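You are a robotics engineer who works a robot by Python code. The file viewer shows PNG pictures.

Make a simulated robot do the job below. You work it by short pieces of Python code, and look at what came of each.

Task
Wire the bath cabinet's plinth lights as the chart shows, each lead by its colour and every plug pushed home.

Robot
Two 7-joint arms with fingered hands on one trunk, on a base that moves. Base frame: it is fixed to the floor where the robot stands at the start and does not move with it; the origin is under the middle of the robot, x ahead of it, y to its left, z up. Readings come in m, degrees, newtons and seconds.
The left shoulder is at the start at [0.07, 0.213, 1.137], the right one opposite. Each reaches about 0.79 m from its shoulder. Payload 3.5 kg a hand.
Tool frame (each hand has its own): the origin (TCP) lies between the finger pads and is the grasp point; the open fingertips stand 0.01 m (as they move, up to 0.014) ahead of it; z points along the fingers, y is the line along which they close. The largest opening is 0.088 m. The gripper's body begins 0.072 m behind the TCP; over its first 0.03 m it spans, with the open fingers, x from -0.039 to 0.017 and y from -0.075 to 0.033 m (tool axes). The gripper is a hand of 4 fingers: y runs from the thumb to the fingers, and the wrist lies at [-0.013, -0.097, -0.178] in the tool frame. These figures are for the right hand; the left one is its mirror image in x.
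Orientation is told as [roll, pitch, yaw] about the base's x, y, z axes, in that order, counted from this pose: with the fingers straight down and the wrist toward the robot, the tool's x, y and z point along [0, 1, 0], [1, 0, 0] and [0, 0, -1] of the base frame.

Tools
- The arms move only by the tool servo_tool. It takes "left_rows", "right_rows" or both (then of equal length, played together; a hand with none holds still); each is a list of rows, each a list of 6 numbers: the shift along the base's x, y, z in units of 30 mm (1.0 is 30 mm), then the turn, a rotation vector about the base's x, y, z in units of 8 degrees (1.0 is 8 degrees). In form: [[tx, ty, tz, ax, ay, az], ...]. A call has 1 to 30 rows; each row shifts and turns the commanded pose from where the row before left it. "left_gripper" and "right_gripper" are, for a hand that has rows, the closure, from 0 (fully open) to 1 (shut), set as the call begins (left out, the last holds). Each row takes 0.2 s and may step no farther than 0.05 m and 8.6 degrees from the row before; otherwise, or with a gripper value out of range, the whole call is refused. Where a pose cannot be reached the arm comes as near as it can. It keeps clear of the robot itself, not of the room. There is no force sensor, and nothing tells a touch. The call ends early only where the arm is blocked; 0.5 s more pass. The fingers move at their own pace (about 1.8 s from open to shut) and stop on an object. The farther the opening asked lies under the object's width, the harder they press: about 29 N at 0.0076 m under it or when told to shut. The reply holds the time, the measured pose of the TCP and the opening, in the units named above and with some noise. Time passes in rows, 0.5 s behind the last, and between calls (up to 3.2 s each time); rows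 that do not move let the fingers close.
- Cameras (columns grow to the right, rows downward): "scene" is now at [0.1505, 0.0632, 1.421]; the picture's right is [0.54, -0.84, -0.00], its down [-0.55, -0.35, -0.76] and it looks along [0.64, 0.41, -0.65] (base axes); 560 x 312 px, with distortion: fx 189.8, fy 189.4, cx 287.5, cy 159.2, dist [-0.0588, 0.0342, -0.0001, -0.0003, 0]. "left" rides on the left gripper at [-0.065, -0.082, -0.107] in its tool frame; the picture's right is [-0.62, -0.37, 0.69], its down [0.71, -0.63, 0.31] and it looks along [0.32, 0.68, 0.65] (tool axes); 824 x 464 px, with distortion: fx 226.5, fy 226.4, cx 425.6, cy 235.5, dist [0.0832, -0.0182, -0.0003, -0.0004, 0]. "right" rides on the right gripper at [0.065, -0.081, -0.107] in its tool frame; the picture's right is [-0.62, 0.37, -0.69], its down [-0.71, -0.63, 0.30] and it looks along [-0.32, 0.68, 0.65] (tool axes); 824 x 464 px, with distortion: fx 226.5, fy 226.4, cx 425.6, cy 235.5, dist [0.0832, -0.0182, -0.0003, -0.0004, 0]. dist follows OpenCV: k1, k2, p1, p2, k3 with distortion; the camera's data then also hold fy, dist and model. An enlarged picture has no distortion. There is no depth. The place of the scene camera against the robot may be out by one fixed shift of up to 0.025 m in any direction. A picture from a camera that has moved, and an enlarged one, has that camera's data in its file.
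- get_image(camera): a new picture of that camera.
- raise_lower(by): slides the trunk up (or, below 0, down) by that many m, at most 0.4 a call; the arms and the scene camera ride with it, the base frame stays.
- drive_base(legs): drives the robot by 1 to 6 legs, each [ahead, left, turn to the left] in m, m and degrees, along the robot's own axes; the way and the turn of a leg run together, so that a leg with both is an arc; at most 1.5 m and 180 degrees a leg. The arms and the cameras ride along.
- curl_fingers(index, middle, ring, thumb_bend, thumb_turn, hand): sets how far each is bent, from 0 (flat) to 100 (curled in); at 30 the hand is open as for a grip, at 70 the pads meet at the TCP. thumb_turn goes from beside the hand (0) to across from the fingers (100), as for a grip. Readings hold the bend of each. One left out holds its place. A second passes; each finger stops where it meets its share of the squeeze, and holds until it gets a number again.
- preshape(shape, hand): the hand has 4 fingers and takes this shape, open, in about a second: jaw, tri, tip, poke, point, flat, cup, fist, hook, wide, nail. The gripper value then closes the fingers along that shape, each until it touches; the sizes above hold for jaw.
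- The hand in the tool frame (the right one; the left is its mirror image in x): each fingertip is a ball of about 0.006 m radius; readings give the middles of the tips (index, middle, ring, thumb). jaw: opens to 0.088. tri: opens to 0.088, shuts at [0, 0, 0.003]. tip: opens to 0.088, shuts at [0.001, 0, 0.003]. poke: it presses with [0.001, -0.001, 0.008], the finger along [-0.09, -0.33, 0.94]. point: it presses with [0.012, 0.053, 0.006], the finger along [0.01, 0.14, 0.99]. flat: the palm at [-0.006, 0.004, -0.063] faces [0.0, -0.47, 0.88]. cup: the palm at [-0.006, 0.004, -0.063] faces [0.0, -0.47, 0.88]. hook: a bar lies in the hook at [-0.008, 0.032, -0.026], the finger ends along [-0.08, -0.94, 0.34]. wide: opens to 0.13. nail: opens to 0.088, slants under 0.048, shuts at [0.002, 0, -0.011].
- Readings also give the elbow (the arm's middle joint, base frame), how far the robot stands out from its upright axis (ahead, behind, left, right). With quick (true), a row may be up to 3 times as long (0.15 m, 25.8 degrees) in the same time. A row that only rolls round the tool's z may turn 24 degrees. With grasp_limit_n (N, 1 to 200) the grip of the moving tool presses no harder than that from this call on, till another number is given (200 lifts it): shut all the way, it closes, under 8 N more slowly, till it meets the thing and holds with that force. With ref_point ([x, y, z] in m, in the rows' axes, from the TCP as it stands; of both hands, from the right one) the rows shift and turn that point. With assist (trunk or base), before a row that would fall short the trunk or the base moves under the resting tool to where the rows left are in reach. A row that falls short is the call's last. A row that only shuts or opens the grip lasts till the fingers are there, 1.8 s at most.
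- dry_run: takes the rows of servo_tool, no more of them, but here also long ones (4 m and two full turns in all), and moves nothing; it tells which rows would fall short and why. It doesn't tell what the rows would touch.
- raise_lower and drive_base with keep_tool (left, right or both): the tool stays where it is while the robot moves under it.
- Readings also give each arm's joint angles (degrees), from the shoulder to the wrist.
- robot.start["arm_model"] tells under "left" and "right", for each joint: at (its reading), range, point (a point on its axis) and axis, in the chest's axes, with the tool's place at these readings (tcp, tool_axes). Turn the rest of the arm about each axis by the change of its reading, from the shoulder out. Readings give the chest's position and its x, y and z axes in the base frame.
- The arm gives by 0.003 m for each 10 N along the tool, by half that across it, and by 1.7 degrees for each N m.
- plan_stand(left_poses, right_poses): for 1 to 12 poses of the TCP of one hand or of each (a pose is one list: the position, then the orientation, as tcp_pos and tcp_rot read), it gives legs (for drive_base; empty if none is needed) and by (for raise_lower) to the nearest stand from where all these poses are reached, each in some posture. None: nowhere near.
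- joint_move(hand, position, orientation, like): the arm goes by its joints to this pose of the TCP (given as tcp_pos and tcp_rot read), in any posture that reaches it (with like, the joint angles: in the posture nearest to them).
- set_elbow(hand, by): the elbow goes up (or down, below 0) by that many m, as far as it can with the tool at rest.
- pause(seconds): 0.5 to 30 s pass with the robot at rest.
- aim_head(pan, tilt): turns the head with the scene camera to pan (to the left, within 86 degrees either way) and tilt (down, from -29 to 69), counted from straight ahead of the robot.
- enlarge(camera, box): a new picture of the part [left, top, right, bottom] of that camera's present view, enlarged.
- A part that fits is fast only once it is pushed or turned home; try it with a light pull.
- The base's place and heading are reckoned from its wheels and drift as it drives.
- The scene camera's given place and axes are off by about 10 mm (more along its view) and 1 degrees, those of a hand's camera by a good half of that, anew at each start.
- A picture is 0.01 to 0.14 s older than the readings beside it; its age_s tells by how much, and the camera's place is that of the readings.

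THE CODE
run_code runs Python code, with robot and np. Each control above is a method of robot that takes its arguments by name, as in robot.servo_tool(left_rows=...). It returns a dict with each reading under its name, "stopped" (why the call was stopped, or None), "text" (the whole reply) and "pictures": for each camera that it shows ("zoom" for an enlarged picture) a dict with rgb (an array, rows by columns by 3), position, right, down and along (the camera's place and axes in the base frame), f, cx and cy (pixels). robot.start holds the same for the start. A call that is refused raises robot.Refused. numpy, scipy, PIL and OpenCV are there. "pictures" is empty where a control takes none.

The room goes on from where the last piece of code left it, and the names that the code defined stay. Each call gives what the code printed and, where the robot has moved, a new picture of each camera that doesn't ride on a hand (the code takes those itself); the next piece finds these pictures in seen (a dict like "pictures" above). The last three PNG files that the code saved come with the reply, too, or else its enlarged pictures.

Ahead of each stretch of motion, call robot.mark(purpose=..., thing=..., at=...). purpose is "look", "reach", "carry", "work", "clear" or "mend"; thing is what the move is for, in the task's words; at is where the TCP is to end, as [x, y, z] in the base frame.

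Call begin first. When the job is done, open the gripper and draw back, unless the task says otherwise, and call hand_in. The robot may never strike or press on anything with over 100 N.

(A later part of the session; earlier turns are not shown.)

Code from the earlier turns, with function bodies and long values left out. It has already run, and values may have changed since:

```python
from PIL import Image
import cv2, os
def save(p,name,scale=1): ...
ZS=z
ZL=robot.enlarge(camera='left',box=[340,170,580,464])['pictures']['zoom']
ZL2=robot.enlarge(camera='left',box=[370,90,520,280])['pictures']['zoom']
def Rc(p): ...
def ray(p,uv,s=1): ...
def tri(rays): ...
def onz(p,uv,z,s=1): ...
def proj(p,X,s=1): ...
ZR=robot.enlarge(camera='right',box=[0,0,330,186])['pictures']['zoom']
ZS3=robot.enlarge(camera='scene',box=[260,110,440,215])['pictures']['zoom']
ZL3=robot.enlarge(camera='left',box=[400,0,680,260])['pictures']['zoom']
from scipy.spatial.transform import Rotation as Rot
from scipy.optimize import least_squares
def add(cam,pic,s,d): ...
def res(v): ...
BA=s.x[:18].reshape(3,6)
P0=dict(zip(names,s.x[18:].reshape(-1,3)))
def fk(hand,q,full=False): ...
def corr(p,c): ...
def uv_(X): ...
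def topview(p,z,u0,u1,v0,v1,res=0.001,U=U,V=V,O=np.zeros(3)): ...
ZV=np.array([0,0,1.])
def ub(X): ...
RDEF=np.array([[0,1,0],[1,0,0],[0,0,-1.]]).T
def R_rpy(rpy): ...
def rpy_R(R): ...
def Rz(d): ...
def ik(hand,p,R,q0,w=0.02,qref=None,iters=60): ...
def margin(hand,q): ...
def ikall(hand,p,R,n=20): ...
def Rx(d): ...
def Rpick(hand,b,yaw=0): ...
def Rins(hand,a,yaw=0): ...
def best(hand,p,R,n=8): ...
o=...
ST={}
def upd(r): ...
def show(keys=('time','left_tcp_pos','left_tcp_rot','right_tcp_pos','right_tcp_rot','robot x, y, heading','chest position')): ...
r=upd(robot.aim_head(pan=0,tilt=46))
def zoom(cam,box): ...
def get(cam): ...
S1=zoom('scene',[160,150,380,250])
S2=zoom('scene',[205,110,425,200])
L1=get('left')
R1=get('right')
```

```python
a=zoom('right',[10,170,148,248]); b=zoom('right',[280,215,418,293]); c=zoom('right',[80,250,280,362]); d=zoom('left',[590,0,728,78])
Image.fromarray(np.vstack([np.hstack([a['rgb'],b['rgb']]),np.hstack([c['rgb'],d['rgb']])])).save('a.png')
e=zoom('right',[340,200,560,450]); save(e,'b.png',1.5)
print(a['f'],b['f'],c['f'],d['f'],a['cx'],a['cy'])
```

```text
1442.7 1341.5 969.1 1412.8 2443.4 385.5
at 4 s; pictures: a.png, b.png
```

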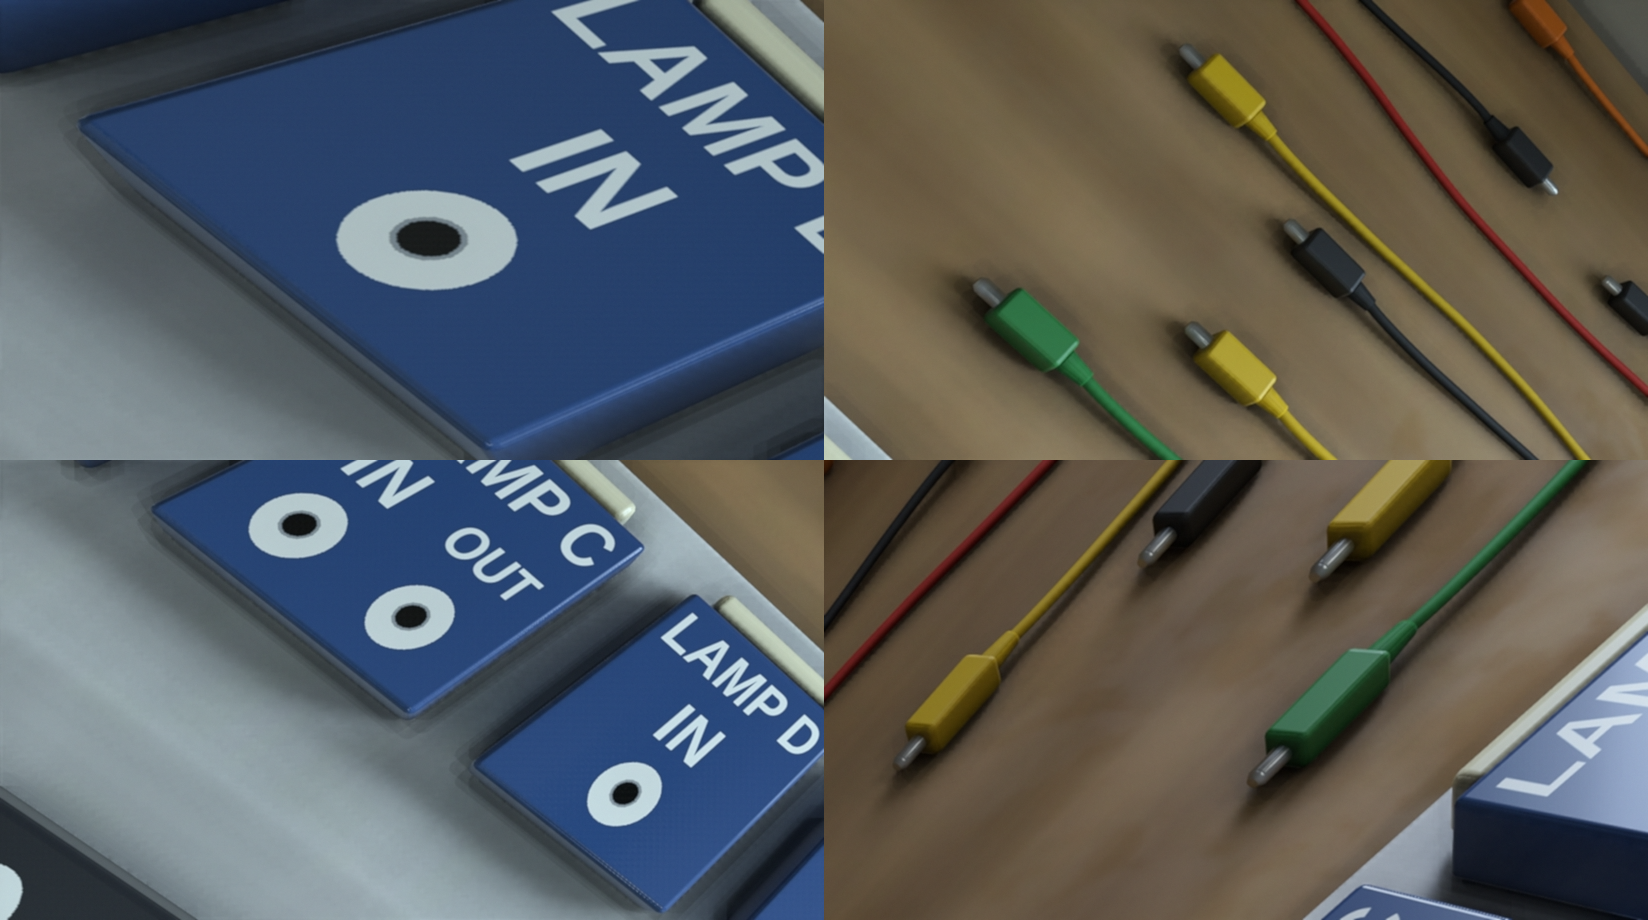

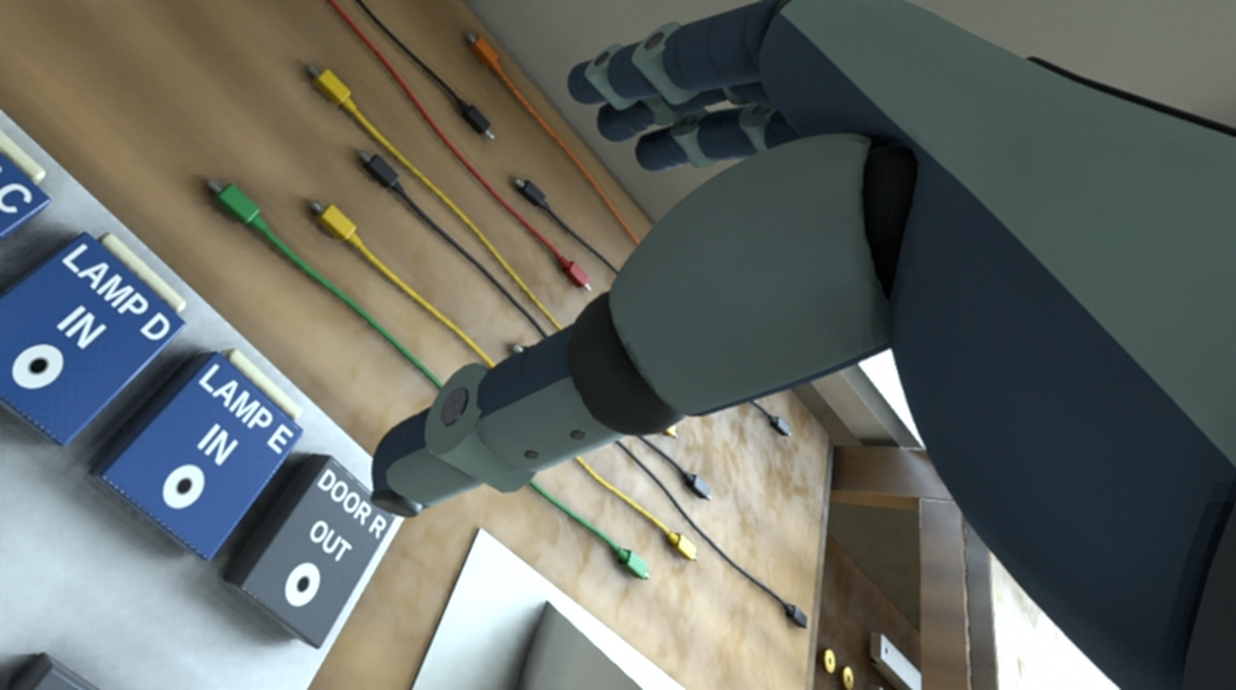

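```python
SK=['doorL','A','B','Cin','Cout','D','E','doorR','driver','IN','L','1','2','3','4','DIM','R','dimmer']
pix=dict(doorL=(241,274),A=(383,285),B=(534,296),Cin=(665,307),Cout=(727,311),D=(861,321),E=(1020,333),doorR=(1172,345),driver=(254,414),IN=(447,431),L=(510,436),dimmer=(1104,486),DIM=(832,463),R=(897,469))
pix.update({'1':(574,441),'2':(638,446),'3':(702,452),'4':(767,458)})
CAL={'scene':np.zeros(9),'left':np.zeros(9),'right':np.zeros(9)}
def tagp(p,cam):
    p['cam']=cam; p['heading']=ST['robot x, y, heading'][2] if ST else 0.; return p
def zoom(cam,box): return tagp(robot.enlarge(camera=cam,box=[float(b) for b in box])['pictures']['zoom'],cam)
def get(cam): return tagp(robot.get_image(camera=cam)['pictures'][cam],cam)
def cpose(pos,R,c,heading):
    R=Rot.from_matrix(R).as_matrix()
    return pos+R@c[:3]+Rz(heading)@c[6:9], R@Rot.from_rotvec(c[3:6]).as_matrix()
def C(p,c=None):
    c=CAL[p['cam']] if c is None else c
    q=dict(p); pos,R=cpose(np.array(p['position']),Rc(p),c,p['heading']); q['position']=pos; q['right'],q['down'],q['along']=R.T; return q
for p,cam in ((ZS,'scene'),(ZS3,'scene'),(ZL,'left'),(ZL2,'left'),(ZL3,'left'),(ZR,'right')): p['cam']=cam; p['heading']=-0.1
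for p,cam in ((S1,'scene'),(S2,'scene'),(L1,'left'),(R1,'right')): tagp(p,cam)
CAL['scene'][6:9]=BA[0][:3]; CAL['scene'][3:6]=Rc(ZS).T@BA[0][3:]
for cam,p,b in(('left',ZL,BA[1]),('right',ZR,BA[2])): CAL[cam][:3]=Rc(p).T@b[:3]; CAL[cam][3:6]=Rc(p).T@b[3:]
def patch(p,X,half=0.016,res=0.0001):
    n=int(round(2*half/res))+1; g=np.linspace(-half,half,n)
    G=np.zeros((n,n,3)); G[...,0]=X[0]+g[None,:]; G[...,1]=X[1]-g[:,None]; G[...,2]=X[2]
    uv=proj(p,G.reshape(-1,3)).reshape(n,n,2).astype(np.float32)
    return cv2.remap(p['rgb'],uv[...,0],uv[...,1],cv2.INTER_CUBIC,borderValue=(0,0,0)),g
from scipy import ndimage as ndi
def findring(p,X,search=0.008,r0=0.0092,dbg=False):
    half=r0+search+0.003; res=0.0002
    im,g=patch(p,X,half,res); gray=im.astype(np.float32).min(2)
    k=int((r0+0.002)/res); yy,xx=np.mgrid[-k:k+1,-k:k+1]*res; rr=np.hypot(xx,yy)
    T=((rr>0.0038)&(rr<r0)).astype(np.float32); M=(rr<r0+0.002).astype(np.float32)
    sc=np.nan_to_num(cv2.matchTemplate(gray,T,cv2.TM_CCOEFF_NORMED,mask=M),nan=-1,posinf=-1,neginf=-1); _,mx,_,loc=cv2.minMaxLoc(sc)
    c=np.array(loc,float)+k
    ang=np.radians(np.arange(0,360,4)); rs=np.arange(r0-0.0025,r0+0.0025,0.00005)/res
    gs=cv2.GaussianBlur(gray,(0,0),1.0)
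    for it in range(2):
        xs=c[0]+np.cos(ang)[:,None]*rs; ys=c[1]+np.sin(ang)[:,None]*rs
        pr=ndi.map_coordinates(gs,[ys,xs],order=1); d=-np.gradient(pr,axis=1); j=d.argmax(1); st=d.max(1)
        ok=st>0.35*np.percentile(st,80)
        P=np.c_[xs[np.arange(len(ang)),j],ys[np.arange(len(ang)),j]][ok]
        if len(P)<15: return None
        f=least_squares(lambda v:np.hypot(*(P-v[:2]).T)-v[2],[c[0],c[1],r0/res],loss='cauchy',f_scale=1.0); c=f.x[:2]
    inl=(np.abs(f.fun)<2.0).sum()/len(ang)
    Y=np.array([X[0]-half+c[0]*res,X[1]+half-c[1]*res,X[2]])
    return dict(X=Y,score=mx,r=f.x[2]*res,inl=inl,im=im)
W1={k:onz(C(S1),pix[k],0.858,2.5) for k in SK}
def zoomat(cam,X,full=None,mag=6):
    full=C(get(cam)) if full is None else full
    if (X-full['position'])@full['along']<0.02: return None
    c=(X-full['position'])@Rc(full)
    if np.hypot(c[0],c[1])/c[2]>2.0: return None
    u,v=proj(full,X)[0]; H,W=full['rgb'].shape[:2]
    if not(0<=u<W and 0<=v<H): return None
    w,h=W/mag,H/mag; l=np.clip(u-w/2,0,W-w); t=np.clip(v-h/2,0,H-h)
    return zoom(cam,[l,t,l+w,t+h])
SHOTS=[]
def inside(p,X,m=0.011):
    uv=proj(p,X+np.array([[m,0,0],[-m,0,0],[0,m,0],[0,-m,0]])); H,W=p['rgb'].shape[:2]
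    return ((uv>0)&(uv<[W,H])).all()
def shot(cam,Wd,epoch,pics=None,search=0.008,verbose=True,only=None,minscore=0.75,keep=True):
    full=C(get(cam)) if pics is None else None; pl=list(pics or []); ob={}; ref=None
    for k,X in Wd.items():
        if only and k not in only: continue
        z=next((z for z in pl if inside(C(z),X,0.011 if pics else 0.011+search)),None)
        if z is None and pics is None:
            dist=np.linalg.norm(X-full['position']); z=zoomat(cam,X,full,mag=6 if cam=='scene' else float(np.clip(dist*18,2.0,6)))
            if z is not None: pl.append(z)
        if z is None: continue
        zc=C(z); f=findring(zc,X,search)
        if f is None or f['score']<minscore or f['inl']<0.7: continue
        c=(f['X']-zc['position'])@Rc(zc); ob[k]=c/np.linalg.norm(c); ref=z
        if verbose: print(cam,k,((f['X']-X)*1000).round(1)[:2],round(f['score'],2),round(f['r']*1000,2),round(f['inl'],2))
    if ob:
        sh=dict(cam=cam,epoch=epoch,pos=np.mean([z['position'] for z in pl],0),R=Rot.from_matrix([Rc(z) for z in pl]).mean().as_matrix(),heading=ref['heading'],ob=ob)
        if keep: SHOTS.append(sh)
        return sh
for cam in ('scene','left','right'): shot(cam,W1,1)
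print({k:(W1[k]-P0[k]).round(4) for k in SK if k in P0})
```

```text
scene doorL [ 0.  -1.2] 0.93 9.15 1.0
scene A [-0.  -0.4] 0.93 9.15 1.0
scene B [-0.4 -0.9] 0.94 9.12 1.0
scene Cin [ 0.3 -0.7] 0.94 9.13 1.0
scene Cout [-0.1 -0.7] 0.94 9.09 1.0
scene D [-0.3 -0.7] 0.94 9.13 1.0
scene E [-0.4 -0.6] 0.94 9.12 1.0
scene doorR [ 0.3 -0.7] 0.93 9.17 1.0
scene driver [-0.4 -0.8] 0.93 9.12 1.0
scene IN [-0.1 -0.8] 0.94 9.15 1.0
scene L [ 0.  -0.8] 0.94 9.11 1.0
scene 1 [-0.2 -0.7] 0.94 9.12 1.0
scene 2 [-0.6 -0.7] 0.94 9.13 1.0
scene 3 [-0.2 -0.6] 0.94 9.12 1.0
scene 4 [ 0.4 -0.4] 0.95 9.15 1.0
scene DIM [ 0.2 -0.6] 0.95 9.14 1.0
scene R [ 0.6 -0.6] 0.94 9.14 1.0
scene dimmer [ 0.6 -0.7] 0.94 9.1 1.0
left Cout [-8.4 10. ] 0.78 9.07 0.84
left D [-8.3  9.7] 0.86 9.1 0.87
right B [-9.   8.7] 0.96 9.1 0.86
right Cin [-8.2  8.7] 0.96 9.1 0.93
right Cout [-8.7  8.5] 0.95 9.06 0.92
right D [-8.7  8.4] 0.96 9.12 0.94
right E [-8.6  8.4] 0.96 9.11 0.97
right doorR [-8.2  8.4] 0.95 9.18 1.0
right 2 [-9.2  8.6] 0.94 9.09 0.86
right 3 [-8.8  8.6] 0.96 9.09 0.88
right 4 [-8.4  8.8] 0.96 9.09 0.93
right DIM [-8.6  8.6] 0.96 9.09 0.92
right R [-8.1  8.4] 0.96 9.1 1.0
{'A': array([ 0.004 , -0.0033, -0.0001]), 'Cout': array([ 0.004 , -0.0023, -0.0001]), 'D': array([ 0.0049, -0.0015, -0.0002]), 'E': array([ 0.005 , -0.0015, -0.0001]), 'doorR': array([ 0.0059, -0.0009, -0.0017]), 'IN': array([ 0.004 , -0.0032, -0.    ]), '4': array([ 0.004, -0.003, -0.   ]), 'DIM': array([ 0.0043, -0.0027,  0.0001]), 'R': array([ 0.0046, -0.0025, -0.0001]), 'dimmer': array([ 0.0053, -0.0014, -0.0014])}
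at 4 s; pictures: 058_zoom.png, 059_zoom.png, 060_zoom.png
```

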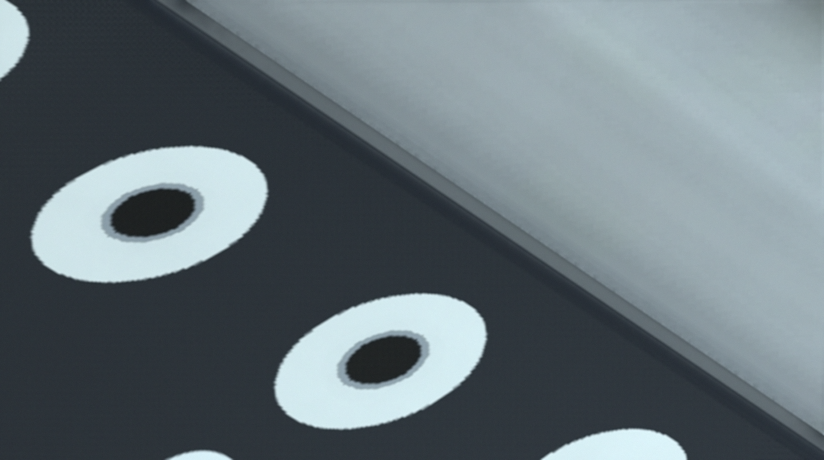

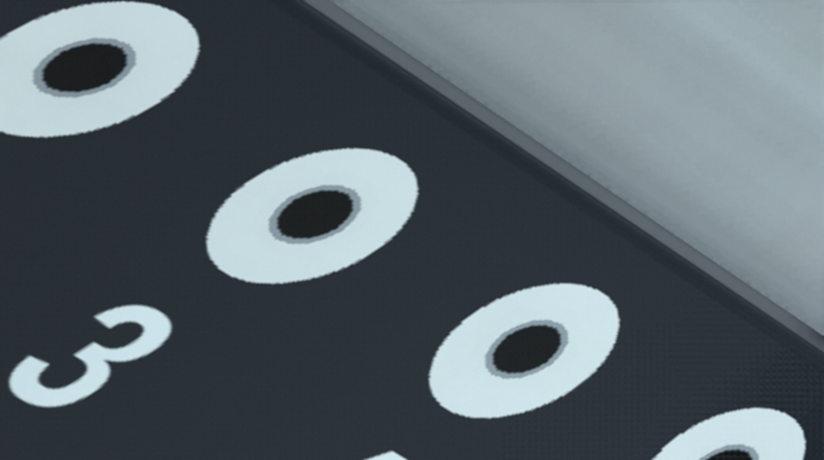

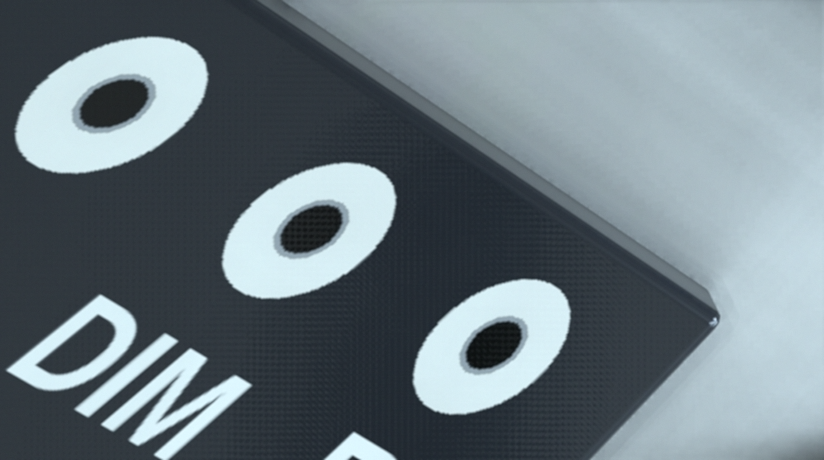

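```python
SHOTS.clear()
shot('scene',W1,1,verbose=False)
W1b={k:v+[-0.0085,0.009,0] for k,v in W1.items()}
shot('left',W1b,1,verbose=False); shot('right',W1b,1,verbose=False)
W0={k:v+[-0.0045,0.0025,0] for k,v in W1.items()}
shot('scene',W0,0,pics=[ZS],verbose=False); shot('left',W0,0,pics=[ZL2,ZL],verbose=False); shot('right',W0,0,pics=[ZR],verbose=False)
for sh in SHOTS: print(sh['cam'],sh['epoch'],list(sh['ob']))
# board model in own frame
O=np.mean([W1[k] for k in SK],0)
BM0=np.array([Rz(-15.4)@(W1[k]-O) for k in SK]); BM=BM0.copy()
EP={0:np.r_[O+[-0.0045,0.0025,0],15.4],1:np.r_[O+[-0.0085,0.009,0],15.4]}
rowsidx=[list(range(8)),list(range(8,18))]
def world(ep=None):
    e=EP[max(EP) if ep is None else ep]; return {k:e[:3]+Rz(e[3])@BM[i] for i,k in enumerate(SK)}
from scipy.sparse import lil_matrix
def bundle(verbose=True):
    global BM
    eps=sorted(EP); cams=['scene','left','right']; ns=len(SHOTS); ne=len(eps)
    x0=np.r_[np.concatenate([CAL[c] for c in cams]),BM.ravel(),np.concatenate([EP[e] for e in eps]),np.zeros(6*ns)]
    pre=[(np.array([SK.index(k) for k in sh['ob']]),np.array(list(sh['ob'].values()))) for sh in SHOTS]
    def unpack(v):
        return {c:v[9*i:9*i+9] for i,c in enumerate(cams)},v[27:81].reshape(18,3),{e:v[81+4*i:85+4*i] for i,e in enumerate(eps)},v[81+4*ne:].reshape(ns,6)
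    def rs(v,j,parts):
        cal,bm,ep,nu=parts; sh=SHOTS[j]; idx,d=pre[j]
        pos,R=cpose(sh['pos'],sh['R'],cal[sh['cam']],sh['heading']); pos=pos+nu[j,:3]; R=R@Rot.from_rotvec(nu[j,3:]).as_matrix()
        e=ep[sh['epoch']]; X=e[:3]+bm[idx]@Rz(e[3]).T; c=(X-pos)@R; n=np.linalg.norm(c,axis=1)[:,None]
        return np.r_[(np.cross(c/n,d)*n/(0.0001+0.0003*n)).ravel(),nu[j,:3]/0.0004,nu[j,3:]/0.0012]
    def prior(parts):
        cal,bm,ep,nu=parts; r=[]
        r+=list(cal['scene'][:3]/0.01)+list(cal['scene'][3:6]/0.015)+list(cal['scene'][6:]/0.014)
        for c in('left','right'): r+=list(cal[c][:3]/0.005)+list(cal[c][3:6]/0.009)+list(cal[c][6:]/1e-5)
        r+=list(((bm-BM0)/0.01).ravel())+list((bm[:,2]-bm[:,2].mean())/0.0002)
        for g in rowsidx: r+=list((bm[g,0]-bm[g,0].mean())/0.0002)
        zz=np.array([ep[e][2] for e in eps]); r+=list((zz-zz.mean())/0.0005)
        for e1,e2 in zip(eps,eps[1:]): r+=list((ep[e1]-ep[e2])[[0,1,3]]/[0.02,0.02,2])
        return np.array(r)
    def F(v):
        parts=unpack(v); return np.concatenate([rs(v,j,parts) for j in range(ns)]+[prior(parts)])
    v=x0.copy(); ng=81+4*ne
    for it in range(4):
        r0=F(v); J=np.zeros((len(r0),len(v))); lens=[3*len(p[0])+6 for p in pre]; st=np.r_[0,np.cumsum(lens)]
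        for i in range(ng):
            w=v.copy(); w[i]+=1e-6; J[:,i]=(F(w)-r0)/1e-6
        for i in range(6):
            w=v.copy(); w[ng+i::6]+=1e-6; d=(F(w)-r0)/1e-6
            for j in range(ns): J[st[j]:st[j+1],ng+6*j+i]=d[st[j]:st[j+1]]
        wt=1/np.sqrt(1+(r0/3)**2) if it>1 else np.ones(len(r0))
        H=(J*wt[:,None]).T@(J*wt[:,None]); v=v-np.linalg.solve(H,(J*wt[:,None]).T@(r0*wt))
    cal,bm,ep,nu=unpack(v); CAL.update(cal); BM=bm; EP.update(ep); sd=np.sqrt(np.diag(np.linalg.inv(H))); r0=F(v)
    if verbose:
        print('rms',np.sqrt((r0**2).mean()).round(2),'max',np.abs(r0).max().round(1),'shots',ns)
        for i,c in enumerate(cams): print(c,(cal[c]*1000).round(1),'sd',(sd[9*i:9*i+6]*1000).round(1))
        print('epoch',eps[-1],ep[eps[-1]],'nuis max',(np.abs(nu).max(0)*1000).round(1))
    return nu
bundle(); print(EP); print(dict(zip(SK,(BM*1000).round(1).tolist())))
Image.new('RGB',(8,8)).save('a.png')
```

```text
scene 1 ['doorL', 'A', 'B', 'Cin', 'Cout', 'D', 'E', 'doorR', 'driver', 'IN', 'L', '1', '2', '3', '4', 'DIM', 'R', 'dimmer']
left 1 ['doorL', 'A', 'B', 'Cin', 'Cout', 'D', 'driver', 'IN', 'L', '1', '2', '3']
right 1 ['B', 'Cin', 'Cout', 'D', 'E', 'doorR', '2', '3', '4', 'DIM', 'R']
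scene 0 ['A', 'B', 'Cin', 'Cout', 'D', 'E', 'doorR', 'IN', 'L', '1', '2', '3', '4', 'DIM', 'R', 'dimmer']
left 0 ['Cout', 'E', 'doorR', 'driver', '4', 'R', 'dimmer']
right 0 ['doorR']
rms 0.2 max 2.0 shots 6
scene [  0.5  11.8 -20.4  -5.8  -3.2  -7.8  -8.1   2.3   5.5] sd [3.5 6.8 6.4 2.6 4.5 4. ]
left [-0.1 -2.6 -0.1  4.  -0.5  3.3  0.  -0.   0. ] sd [3.7 3.9 3.6 4.4 3.1 3.8]
right [-2.3 -0.1  0.  -0.4 -2.1 -5.1 -0.   0.  -0. ] sd [3.8 3.8 3.8 5.5 5.4 4.1]
epoch 1 [ 0.5419  0.6225  0.856  15.7306] nuis max [0.1 0.1 0.1 0.5 0.2 0.3]
{0: array([ 0.5452,  0.6181,  0.856 , 15.527 ]), 1: array([ 0.5419,  0.6225,  0.856 , 15.7306])}
{'doorL': [49.7, 271.2, 0.0], 'A': [49.7, 185.9, 0.0], 'B': [49.7, 95.3, -0.0], 'Cin': [49.7, 18.1, 0.0], 'Cout': [49.7, -18.0, -0.0], 'D': [49.7, -95.4, 0.0], 'E': [49.7, -185.9, -0.0], 'doorR': [49.7, -271.2, 0.0], 'driver': [-39.7, 226.0, -0.0], 'IN': [-39.7, 119.6, -0.0], 'L': [-39.7, 85.5, -0.0], '1': [-39.7, 51.3, -0.0], '2': [-39.8, 17.1, -0.0], '3': [-39.8, -17.0, -0.0], '4': [-39.7, -51.3, 0.0], 'DIM': [-39.7, -85.4, 0.0], 'R': [-39.7, -119.6, 0.0], 'dimmer': [-39.8, -226.1, -0.0]}
at 4 s; pictures: a.png
```

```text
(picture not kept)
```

```python
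vv=[270,185,95,18,-18,-95,-185,-270,225,119,85,51,17,-17,-51,-85,-119,-225]
BMN=np.array([[0.0495 if i<8 else -0.0395,vv[i]/1000,0] for i in range(18)])
BM0=BMN.copy(); BM=BMN.copy()
import inspect
def bundle(verbose=True,use=None):
    S=SHOTS if use is None else use
    eps=sorted(EP); cams=['scene','left','right']; ns=len(S); ne=len(eps)
    x0=np.r_[np.concatenate([CAL[c] for c in cams]),np.concatenate([EP[e] for e in eps]),np.zeros(6*ns)]
    pre=[(np.array([SK.index(k) for k in sh['ob']]),np.array(list(sh['ob'].values()))) for sh in S]; ng=27+4*ne
    def unpack(v): return {c:v[9*i:9*i+9] for i,c in enumerate(cams)},{e:v[27+4*i:31+4*i] for i,e in enumerate(eps)},v[ng:].reshape(ns,6)
    def rs(j,parts):
        cal,ep,nu=parts; sh=S[j]; idx,d=pre[j]
        pos,R=cpose(sh['pos'],sh['R'],cal[sh['cam']],sh['heading']); pos=pos+nu[j,:3]; R=R@Rot.from_rotvec(nu[j,3:]).as_matrix()
        e=ep[sh['epoch']]; X=e[:3]+BM[idx]@Rz(e[3]).T; c=(X-pos)@R; n=np.linalg.norm(c,axis=1)[:,None]
        return np.r_[(np.cross(c/n,d)*n/(0.00005+0.0002*n)).ravel(),nu[j,:3]/0.0003,nu[j,3:]/0.001]
    def prior(parts):
        cal,ep,nu=parts; r=[]
        r+=list(cal['scene'][:3]/0.01)+list(cal['scene'][3:6]/0.015)+list(cal['scene'][6:]/0.014)
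        for c in('left','right'): r+=list(cal[c][:3]/0.005)+list(cal[c][3:6]/0.009)+list(cal[c][6:]/1e-5)
        zz=np.array([ep[e][2] for e in eps]); r+=list((zz-zz.mean())/0.0005)
        for e1,e2 in zip(eps,eps[1:]): r+=list((ep[e1]-ep[e2])[[0,1,3]]/[0.02,0.02,2])
        return np.array(r)
    def F(v):
        parts=unpack(v); return np.concatenate([rs(j,parts) for j in range(ns)]+[prior(parts)])
    v=x0.copy()
    for it in range(4):
        r0=F(v); J=np.zeros((len(r0),len(v))); lens=[3*len(p[0])+6 for p in pre]; st=np.r_[0,np.cumsum(lens)]
        for i in range(ng):
            w=v.copy(); w[i]+=1e-6; J[:,i]=(F(w)-r0)/1e-6
        for i in range(6):
            w=v.copy(); w[ng+i::6]+=1e-6; d=(F(w)-r0)/1e-6
            for j in range(ns): J[st[j]:st[j+1],ng+6*j+i]=d[st[j]:st[j+1]]
        wt=1/np.sqrt(1+(r0/3)**2) if it>1 else np.ones(len(r0))
        H=(J*wt[:,None]).T@(J*wt[:,None]); v=v-np.linalg.solve(H,(J*wt[:,None]).T@(r0*wt))
    cal,ep,nu=unpack(v); CAL.update(cal); EP.update(ep); sd=np.sqrt(np.diag(np.linalg.inv(H))); r0=F(v)
    if verbose:
        print('rms',np.sqrt((r0**2).mean()).round(2),'max',np.abs(r0).max().round(1),'shots',ns)
        for i,c in enumerate(cams): print(c,(cal[c]*1000).round(1),'sd',(sd[9*i:9*i+6]*1000).round(1))
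        print('epoch',eps[-1],ep[eps[-1]],'sd',sd[ng-4:ng].round(4),'nuis max',(np.abs(nu).max(0)*1000).round(1))
    return nu
bundle()
def crop(p,X,half,out=400):
    # perspective-true virtual view centred on X, with world z up
    d=X-p['position']; dist=np.linalg.norm(d); d=d/dist; r=np.cross(d,ZV); r/=np.linalg.norm(r); dn=np.cross(d,r)
    f=out/2*dist/half; q=dict(position=p['position'],right=r,down=dn,along=d,f=f,cx=(out-1)/2,cy=(out-1)/2)
    g=(np.arange(out)-q['cx'])/f; G=p['position']+d+g[None,:,None]*r+g[:,None,None]*dn
    uv=proj(p,G.reshape(-1,3)).reshape(out,out,2).astype(np.float32)
    q['rgb']=cv2.remap(p['rgb'],uv[...,0],uv[...,1],cv2.INTER_CUBIC); return q
def view(cam,X,half,out=400,full=None):
    full=C(get(cam)) if full is None else full
    c=(X-full['position'])@Rc(full); dist=np.linalg.norm(c)
    if c[2]<=0.01: return None
    pr=half*full['f']*dist/c[2]**2*1.15; mag=float(np.clip(full['rgb'].shape[0]/(2*pr),1.0,6))
    z=zoomat(cam,X,full,mag)
    return None if z is None else crop(C(z),X,half,out)
def sheet(ims,name,cols=3):
    ims=[i['rgb'] if isinstance(i,dict) else i for i in ims if i is not None]
    while len(ims)%cols: ims.append(np.zeros_like(ims[0]))
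    Image.fromarray(np.vstack([np.hstack(ims[i:i+cols]) for i in range(0,len(ims),cols)])).save(name)
Xg=onz(C(S2),(594,482),0.822,2.5); print(Xg)
VG=[view(c,Xg,0.03,540) for c in('left','scene','right')]; sheet(VG,'a.png')
```

```text
rms 0.35 max 2.1 shots 6
scene [  0.4  12.6 -20.7  -5.6  -3.5  -7.9  -6.1   2.9   4.8] sd [2.5 6.6 6.2 1.4 4.  3.8]
left [ 0.1 -3.6  0.   3.3 -0.3  3.4  0.  -0.   0. ] sd [3.5 3.6 3.6 3.9 2.1 3.6]
right [-3.1  0.  -0.7  0.6 -1.1 -4.5 -0.   0.  -0. ] sd [3.6 3.6 3.5 4.6 3.6 3.8]
epoch 1 [ 0.5414  0.6229  0.8578 15.738 ] sd [0.0036 0.0035 0.0035 0.3089] nuis max [0.  0.1 0.1 0.6 0.1 0.4]
[0.7403 0.571  0.822 ]
at 4 s; pictures: a.png
```

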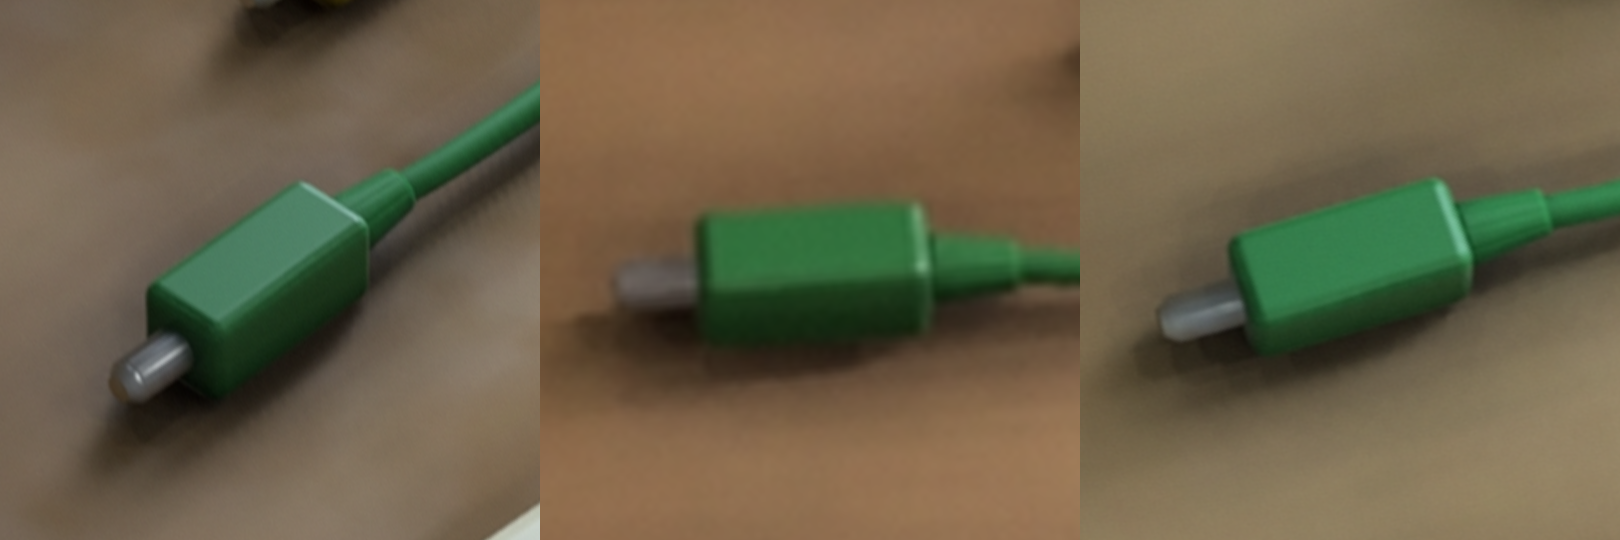

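```python
tip=tri([ray(VG[0],(122,385)),ray(VG[1],(615-540,285)),ray(VG[2],(1159-1080,321))]); end=tri([ray(VG[0],(404,187)),ray(VG[1],(1020-540,264)),ray(VG[2],(1546-1080,211))])
print(tip,end,np.linalg.norm(tip[0]-end[0]))
PL,PW,PP,PR=0.026,0.012,0.0095,0.010
def plug_lines(c,R):
    # R columns: pin direction, side, up ; c body centre
    L=[]; h=np.array([PL/2,PW/2-0.0003,PW/2-0.0003])
    for ax in range(3):
        o=[i for i in range(3) if i!=ax]
        for s1 in(-1,1):
            for s2 in(-1,1):
                a=np.zeros(3); a[o[0]]=s1*h[o[0]]; a[o[1]]=s2*h[o[1]]; b=a.copy(); a[ax]=-h[ax]; b[ax]=h[ax]; L.append(np.array([a,b]))
    t=np.linspace(0,2*np.pi,25)
    for x,r in((PL/2,0.00275),(PL/2+PP-0.0015,0.00275),(PL/2+PP,0.0015),(-PL/2-PR,0.0027)): L.append(np.c_[np.full(25,x),r*np.cos(t),r*np.sin(t)])
    return [c+l@R.T for l in L]
def draw(p,lines,col=(255,0,255),im=None):
    im=np.ascontiguousarray(p['rgb']).copy() if im is None else im
    for l in lines: cv2.polylines(im,[np.round(proj(p,l)*16).astype(np.int32)],False,col,1,cv2.LINE_AA,4)
    return im
d=tip[0]-end[0]; hd=np.degrees(np.arctan2(d[1],d[0])); cg=(tip[0]+end[0])/2; print(hd,cg)
sheet([draw(v,plug_lines(cg,Rz(hd))) for v in VG],'a.png')
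ZP=cg[2]
ends={'green':(594,482),'yel1':(678,443),'bk4':(965,420),'bk3':(676,386),'yel2':(578,365),'red':(358,311),'bk2':(827,304),'bk1':(148,284),'org':(666,242),'redR':(944,329),'bk1R':(715,294),'orgR':(1220,259),'yel2R':(1188,375),'bk2R':(1380,280)}
PG={k:onz(C(S2),v,ZP,2.5) for k,v in ends.items()}
ce=C(tagp(e,'right'))
for k,v in {'greenR':(631,562),'yel1R':(682,546),'bk4R':(795,615),'bk3R':(697,486),'bk2R_':(779,425)}.items(): PG[k]=onz(ce,v,ZP,1.5)
for k,v in PG.items(): print(k,v,ub(v))
for k,v in world().items(): print(k,ub(v))
print('robot',ub(np.r_[ST['robot x, y, heading'][:2],0]))
s1=C(S1); s2=C(S2)
print('front',[ub(onz(s1,a,ZP-0.006,2.5)) for a in((10,668),(1390,706))],'frame',[ub(onz(s1,a,0.80,2.5)) for a in((10,697),(1390,738))])
print('back',[ub(onz(s2,a,ZP-0.006,2.5)) for a in((52,218),(1390,241))],'chart foot',ub(onz(s2,(1044,564),ZP-0.006,2.5)))
```

```text
(array([0.735 , 0.5921, 0.8185]), [0.00028468165966022055, 0.00029041575699555823, 2.1134308324051946e-05]) (array([0.7496, 0.5492, 0.8183]), [0.0004591589639719709, 0.0005185855243690372, 9.423859939337088e-05]) 0.045335008299770815
108.82575617937613 [0.7423 0.5707 0.8184]
green [0.7433 0.5718 0.8184] [0.8895 0.2972 0.8184]
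yel1 [0.7974 0.5289 0.8184] [0.9266 0.2388 0.8184]
bk4 [0.8907 0.3463 0.8184] [0.955  0.0358 0.8184]
bk3 [0.8507 0.5452 0.8184] [0.9822 0.2368 0.8184]
yel2 [0.846  0.6183 0.8184] [1.0018 0.3074 0.8184]
red [0.8421 0.7954 0.8184] [1.056  0.476  0.8184]
bk2 [0.9794 0.4603 0.8184] [1.0761 0.1144 0.8184]
bk1 [0.8118 0.9635 0.8184] [1.0824 0.6448 0.8184]
org [1.009  0.5979 0.8184] [1.1491 0.2349 0.8184]
redR [0.9825 0.3719 0.8184] [1.0501 0.03   0.8184]
bk1R [0.9599 0.5442 0.8184] [1.0851 0.2002 0.8184]
orgR [1.1484 0.1738 0.8184] [ 1.142  -0.2115  0.8184]
yel2R [0.9954 0.1992 0.8184] [ 1.0058 -0.1375  0.8184]
bk2R [1.1656 0.0557 0.8184] [ 1.1196 -0.3288  0.8184]
greenR [0.8842 0.1539 0.8184] [ 0.8859 -0.1439  0.8184]
yel1R [0.9427 0.1109 0.8184] [ 0.9271 -0.2037  0.8184]
bk4R [ 1.0371 -0.0692  0.8184] [ 0.9573 -0.4047  0.8184]
bk3R [0.9952 0.1272 0.8184] [ 0.9821 -0.2055  0.8184]
bk2R_ [1.1618 0.0582 0.8184] [ 1.1168 -0.3252  0.8184]
doorL [0.7807 0.6781 0.8578]
A [0.7757 0.5932 0.8578]
B [0.7704 0.5034 0.8578]
Cin [0.7659 0.4265 0.8578]
Cout [0.7638 0.3906 0.8578]
D [0.7593 0.3137 0.8578]
E [0.754  0.2239 0.8578]
doorR [0.749  0.139  0.8578]
driver [0.6892 0.6384 0.8578]
IN [0.683  0.5326 0.8578]
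L [0.681  0.4986 0.8578]
1 [0.679  0.4647 0.8578]
2 [0.677  0.4307 0.8578]
3 [0.675  0.3968 0.8578]
4 [0.673  0.3629 0.8578]
DIM [0.671  0.3289 0.8578]
R [0.669  0.295  0.8578]
dimmer [0.6628 0.1892 0.8578]
robot [0.2388 0.3255 0.    ]
front [array([0.5725, 0.7342, 0.8124]), array([0.5752, 0.0551, 0.8124])] frame [array([0.5628, 0.7354, 0.8   ]), array([0.5644, 0.054 , 0.8   ])]
back [array([1.1721, 0.7498, 0.8124]), array([ 1.1783, -0.3674,  0.8124])] chart foot [0.8353 0.0115 0.8124]
at 4 s; pictures: a.png
```

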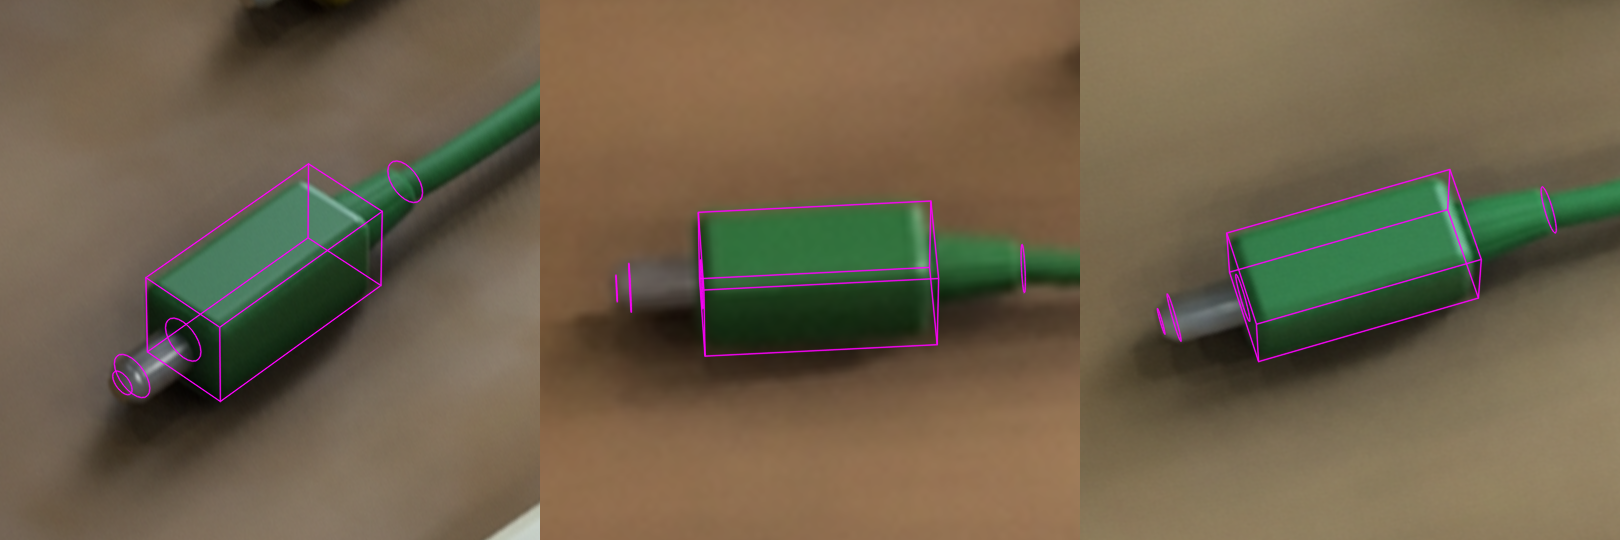

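```python
PL=0.0255
robot.mark(purpose='reach',thing='plug of the first black lead',at=[0.851,0.545,0.82])
r=upd(robot.preshape(shape='tip',hand='right'))
for k in('right_bend','right_fingertips','right_width','right_tcp_pos','right_tcp_rot'): print(k,r[k])
tcp=np.array(r['right_tcp_pos'])
sheet([view('scene',tcp+[0,0,0.04],0.09,540),view('right',tcp+[0,0,0.02],0.07,540),view('left',tcp+[0,0,0.04],0.09,540)],'a.png')
```

```text
right_bend [31.0, 90.0, 92.0, 33.0, 97.0]
right_fingertips [[0.0, 0.0473, 0.0025], [-0.0072, -0.0028, -0.0356], [-0.0203, -0.0061, -0.0421], [-0.0006, -0.0499, 0.0005]]
right_width 0.0861
right_tcp_pos [0.6648, 0.5319, 1.1464]
right_tcp_rot [-0.1, 0.1, 20.2]
at 5 s; pictures: scene, a.png
```

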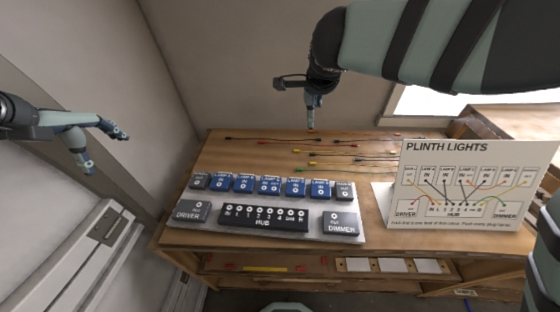

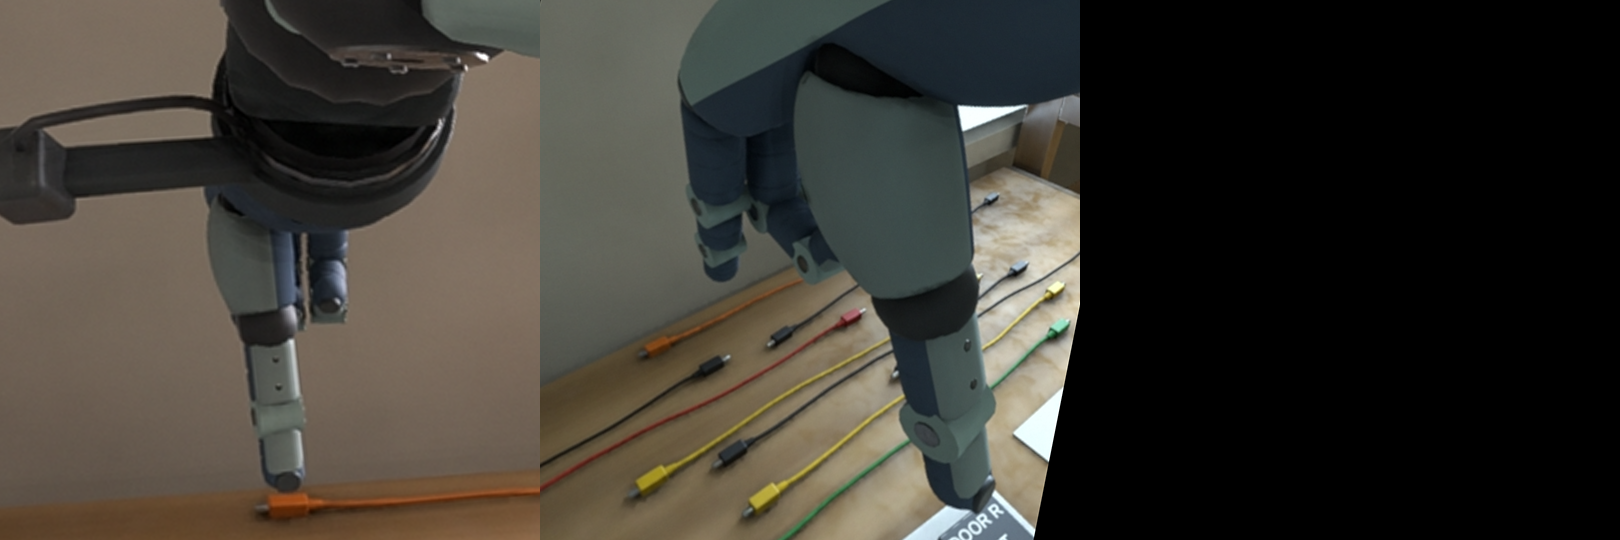

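```python
def pose(h): return np.array(ST[h+'_tcp_pos']),R_rpy(ST[h+'_tcp_rot'])
def T2W(h,x): p,R=pose(h); return p+np.array(x)@R.T
def W2T(h,X): p,R=pose(h); return (np.array(X)-p)@R
v1=view('right',T2W('right',[0,0.01,-0.02]),0.04,800); v2=view('scene',T2W('right',[0,0,-0.02]),0.06,800)
def ball(p,X,r):
    d=X-p['position']; d/=np.linalg.norm(d); a=np.cross(d,[0.3,0.2,1]); a/=np.linalg.norm(a); b=np.cross(d,a); t=np.linspace(0,2*np.pi,33)[:,None]
    return X+r*(np.cos(t)*a+np.sin(t)*b)
def tips(h,p): return [ball(p,T2W(h,t),0.006) for t in ST[h+'_fingertips']]
sheet([draw(v,tips('right',v)) for v in(v1,v2)],'a.png',2)
```

```text
at 5 s; pictures: a.png
```

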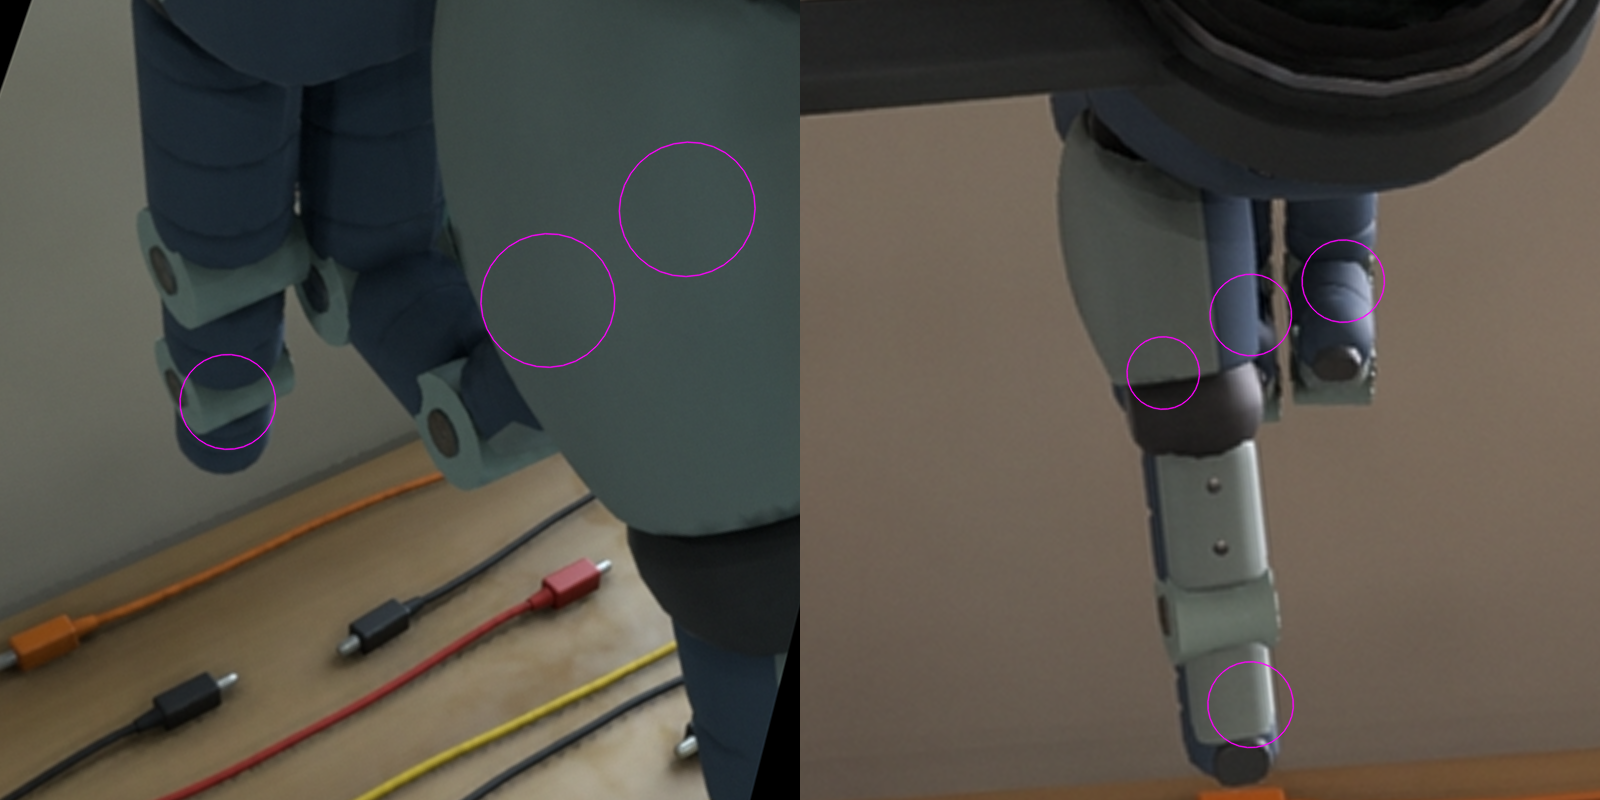

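```python
TIES=[]
def addtie(v,cam,uv,X,sig=0.0008):
    full=get(cam); o,d=ray(v,uv); fc=C(full)
    TIES.append(dict(cam=cam,pos=np.array(full['position']),R=Rc(full),heading=full['heading'],d=Rc(fc).T@d,X=np.array(X),sig=sig))
ft=np.array(ST['right_fingertips'])
addtie(v1,'right',(224,427),T2W('right',ft[0]))
addtie(v2,'scene',(1230-800,738),T2W('right',ft[3]),0.0015)
addtie(v2,'scene',(1333-800,318),T2W('right',ft[2]),0.002)
kn={k:Rc(C(get('right'))).T@ray(v1,uv)[1] for k,uv in dict(mPIP=(316,287),mDIP=(441,435),iPIP=(162,268),iDIP=(173,385)).items()}
def bundle(verbose=True,use=None):
    S=SHOTS if use is None else use
    eps=sorted(EP); cams=['scene','left','right']; ns=len(S); ne=len(eps)
    x0=np.r_[np.concatenate([CAL[c] for c in cams]),np.concatenate([EP[e] for e in eps]),np.zeros(6*ns)]
    pre=[(np.array([SK.index(k) for k in sh['ob']]),np.array(list(sh['ob'].values()))) for sh in S]; ng=27+4*ne
    def unpack(v): return {c:v[9*i:9*i+9] for i,c in enumerate(cams)},{e:v[27+4*i:31+4*i] for i,e in enumerate(eps)},v[ng:].reshape(ns,6)
    def rs(j,parts):
        cal,ep,nu=parts; sh=S[j]; idx,d=pre[j]
        pos,R=cpose(sh['pos'],sh['R'],cal[sh['cam']],sh['heading']); pos=pos+nu[j,:3]; R=R@Rot.from_rotvec(nu[j,3:]).as_matrix()
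        e=ep[sh['epoch']]; X=e[:3]+BM[idx]@Rz(e[3]).T; c=(X-pos)@R; n=np.linalg.norm(c,axis=1)[:,None]
        return np.r_[(np.cross(c/n,d)*n/(0.00005+0.0002*n)).ravel(),nu[j,:3]/0.0003,nu[j,3:]/0.001]
    def prior(parts):
        cal,ep,nu=parts; r=[]
        r+=list(cal['scene'][:3]/0.01)+list(cal['scene'][3:6]/0.015)+list(cal['scene'][6:]/0.014)
        for c in('left','right'): r+=list(cal[c][:3]/0.005)+list(cal[c][3:6]/0.009)+list(cal[c][6:]/1e-5)
        zz=np.array([ep[e][2] for e in eps]); r+=list((zz-zz.mean())/0.0005)
        for e1,e2 in zip(eps,eps[1:]): r+=list((ep[e1]-ep[e2])[[0,1,3]]/[0.02,0.02,2])
        for t in TIES:
            pos,R=cpose(t['pos'],t['R'],cal[t['cam']],t['heading']); r+=list(np.cross((t['X']-pos)@R,t['d'])/t['sig'])
        return np.array(r)
    def F(v):
        parts=unpack(v); return np.concatenate([rs(j,parts) for j in range(ns)]+[prior(parts)])
    v=x0.copy()
    for it in range(4):
        r0=F(v); J=np.zeros((len(r0),len(v))); lens=[3*len(p[0])+6 for p in pre]; st=np.r_[0,np.cumsum(lens)]
        for i in range(ng):
            w=v.copy(); w[i]+=1e-6; J[:,i]=(F(w)-r0)/1e-6
        for i in range(6):
            w=v.copy(); w[ng+i::6]+=1e-6; d=(F(w)-r0)/1e-6
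            for j in range(ns): J[st[j]:st[j+1],ng+6*j+i]=d[st[j]:st[j+1]]
        wt=1/np.sqrt(1+(r0/3)**2) if it>1 else np.ones(len(r0))
        H=(J*wt[:,None]).T@(J*wt[:,None]); v=v-np.linalg.solve(H,(J*wt[:,None]).T@(r0*wt))
    cal,ep,nu=unpack(v); CAL.update(cal); EP.update(ep); sd=np.sqrt(np.diag(np.linalg.inv(H))); r0=F(v)
    if verbose:
        print('rms',np.sqrt((r0**2).mean()).round(2),'max',np.abs(r0).max().round(1),'shots',ns,'ties',r0[len(r0)-3*len(TIES):].round(1))
        for i,c in enumerate(cams): print(c,(cal[c]*1000).round(1),'sd',(sd[9*i:9*i+6]*1000).round(1))
        print('epoch',eps[-1],ep[eps[-1]],'sd',sd[ng-4:ng].round(4),'nuis max',(np.abs(nu).max(0)*1000).round(1))
    return nu
bundle()
fc=C(get('right')); p,Rt=pose('right'); o=W2T('right',fc['position']); print('cam in tool',o)
for k,d in kn.items():
    dd=Rt.T@Rc(fc)@d; x=-0.002 if k[0]=='m' else 0.009; print(k,o+dd*(x-o[0])/dd[0])
```

```text
rms 0.36 max 2.2 shots 6 ties [ 0.1  0.5 -0.  -0.6 -0.7 -0.1 -0.9  0.   0.2]
scene [  0.2  11.  -21.5  -5.7  -4.1  -8.6  -4.3   0.2   6. ] sd [2.5 6.5 6.2 1.4 3.6 3.4]
left [-1.  -7.  -1.2  2.7 -0.7  2.7  0.  -0.   0. ] sd [1.8 1.8 3.  3.5 2.  3.3]
right [ 0.4 -0.4 -0.7  1.9 -0.5 -4.9 -0.   0.   0. ] sd [1.  1.  3.  4.3 3.5 3.3]
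epoch 1 [ 0.544   0.6217  0.8604 15.7938] sd [0.0026 0.001  0.0019 0.2754] nuis max [0.1 0.1 0.2 0.9 0.3 0.4]
cam in tool [ 0.0651 -0.0817 -0.107 ]
mPIP [-0.002   0.0269 -0.0282]
mDIP [-0.002   0.0051 -0.0223]
iPIP [ 0.009   0.0403 -0.0278]
iDIP [ 0.009   0.0411 -0.0119]
at 5 s; pictures: none, as the robot has not moved
```

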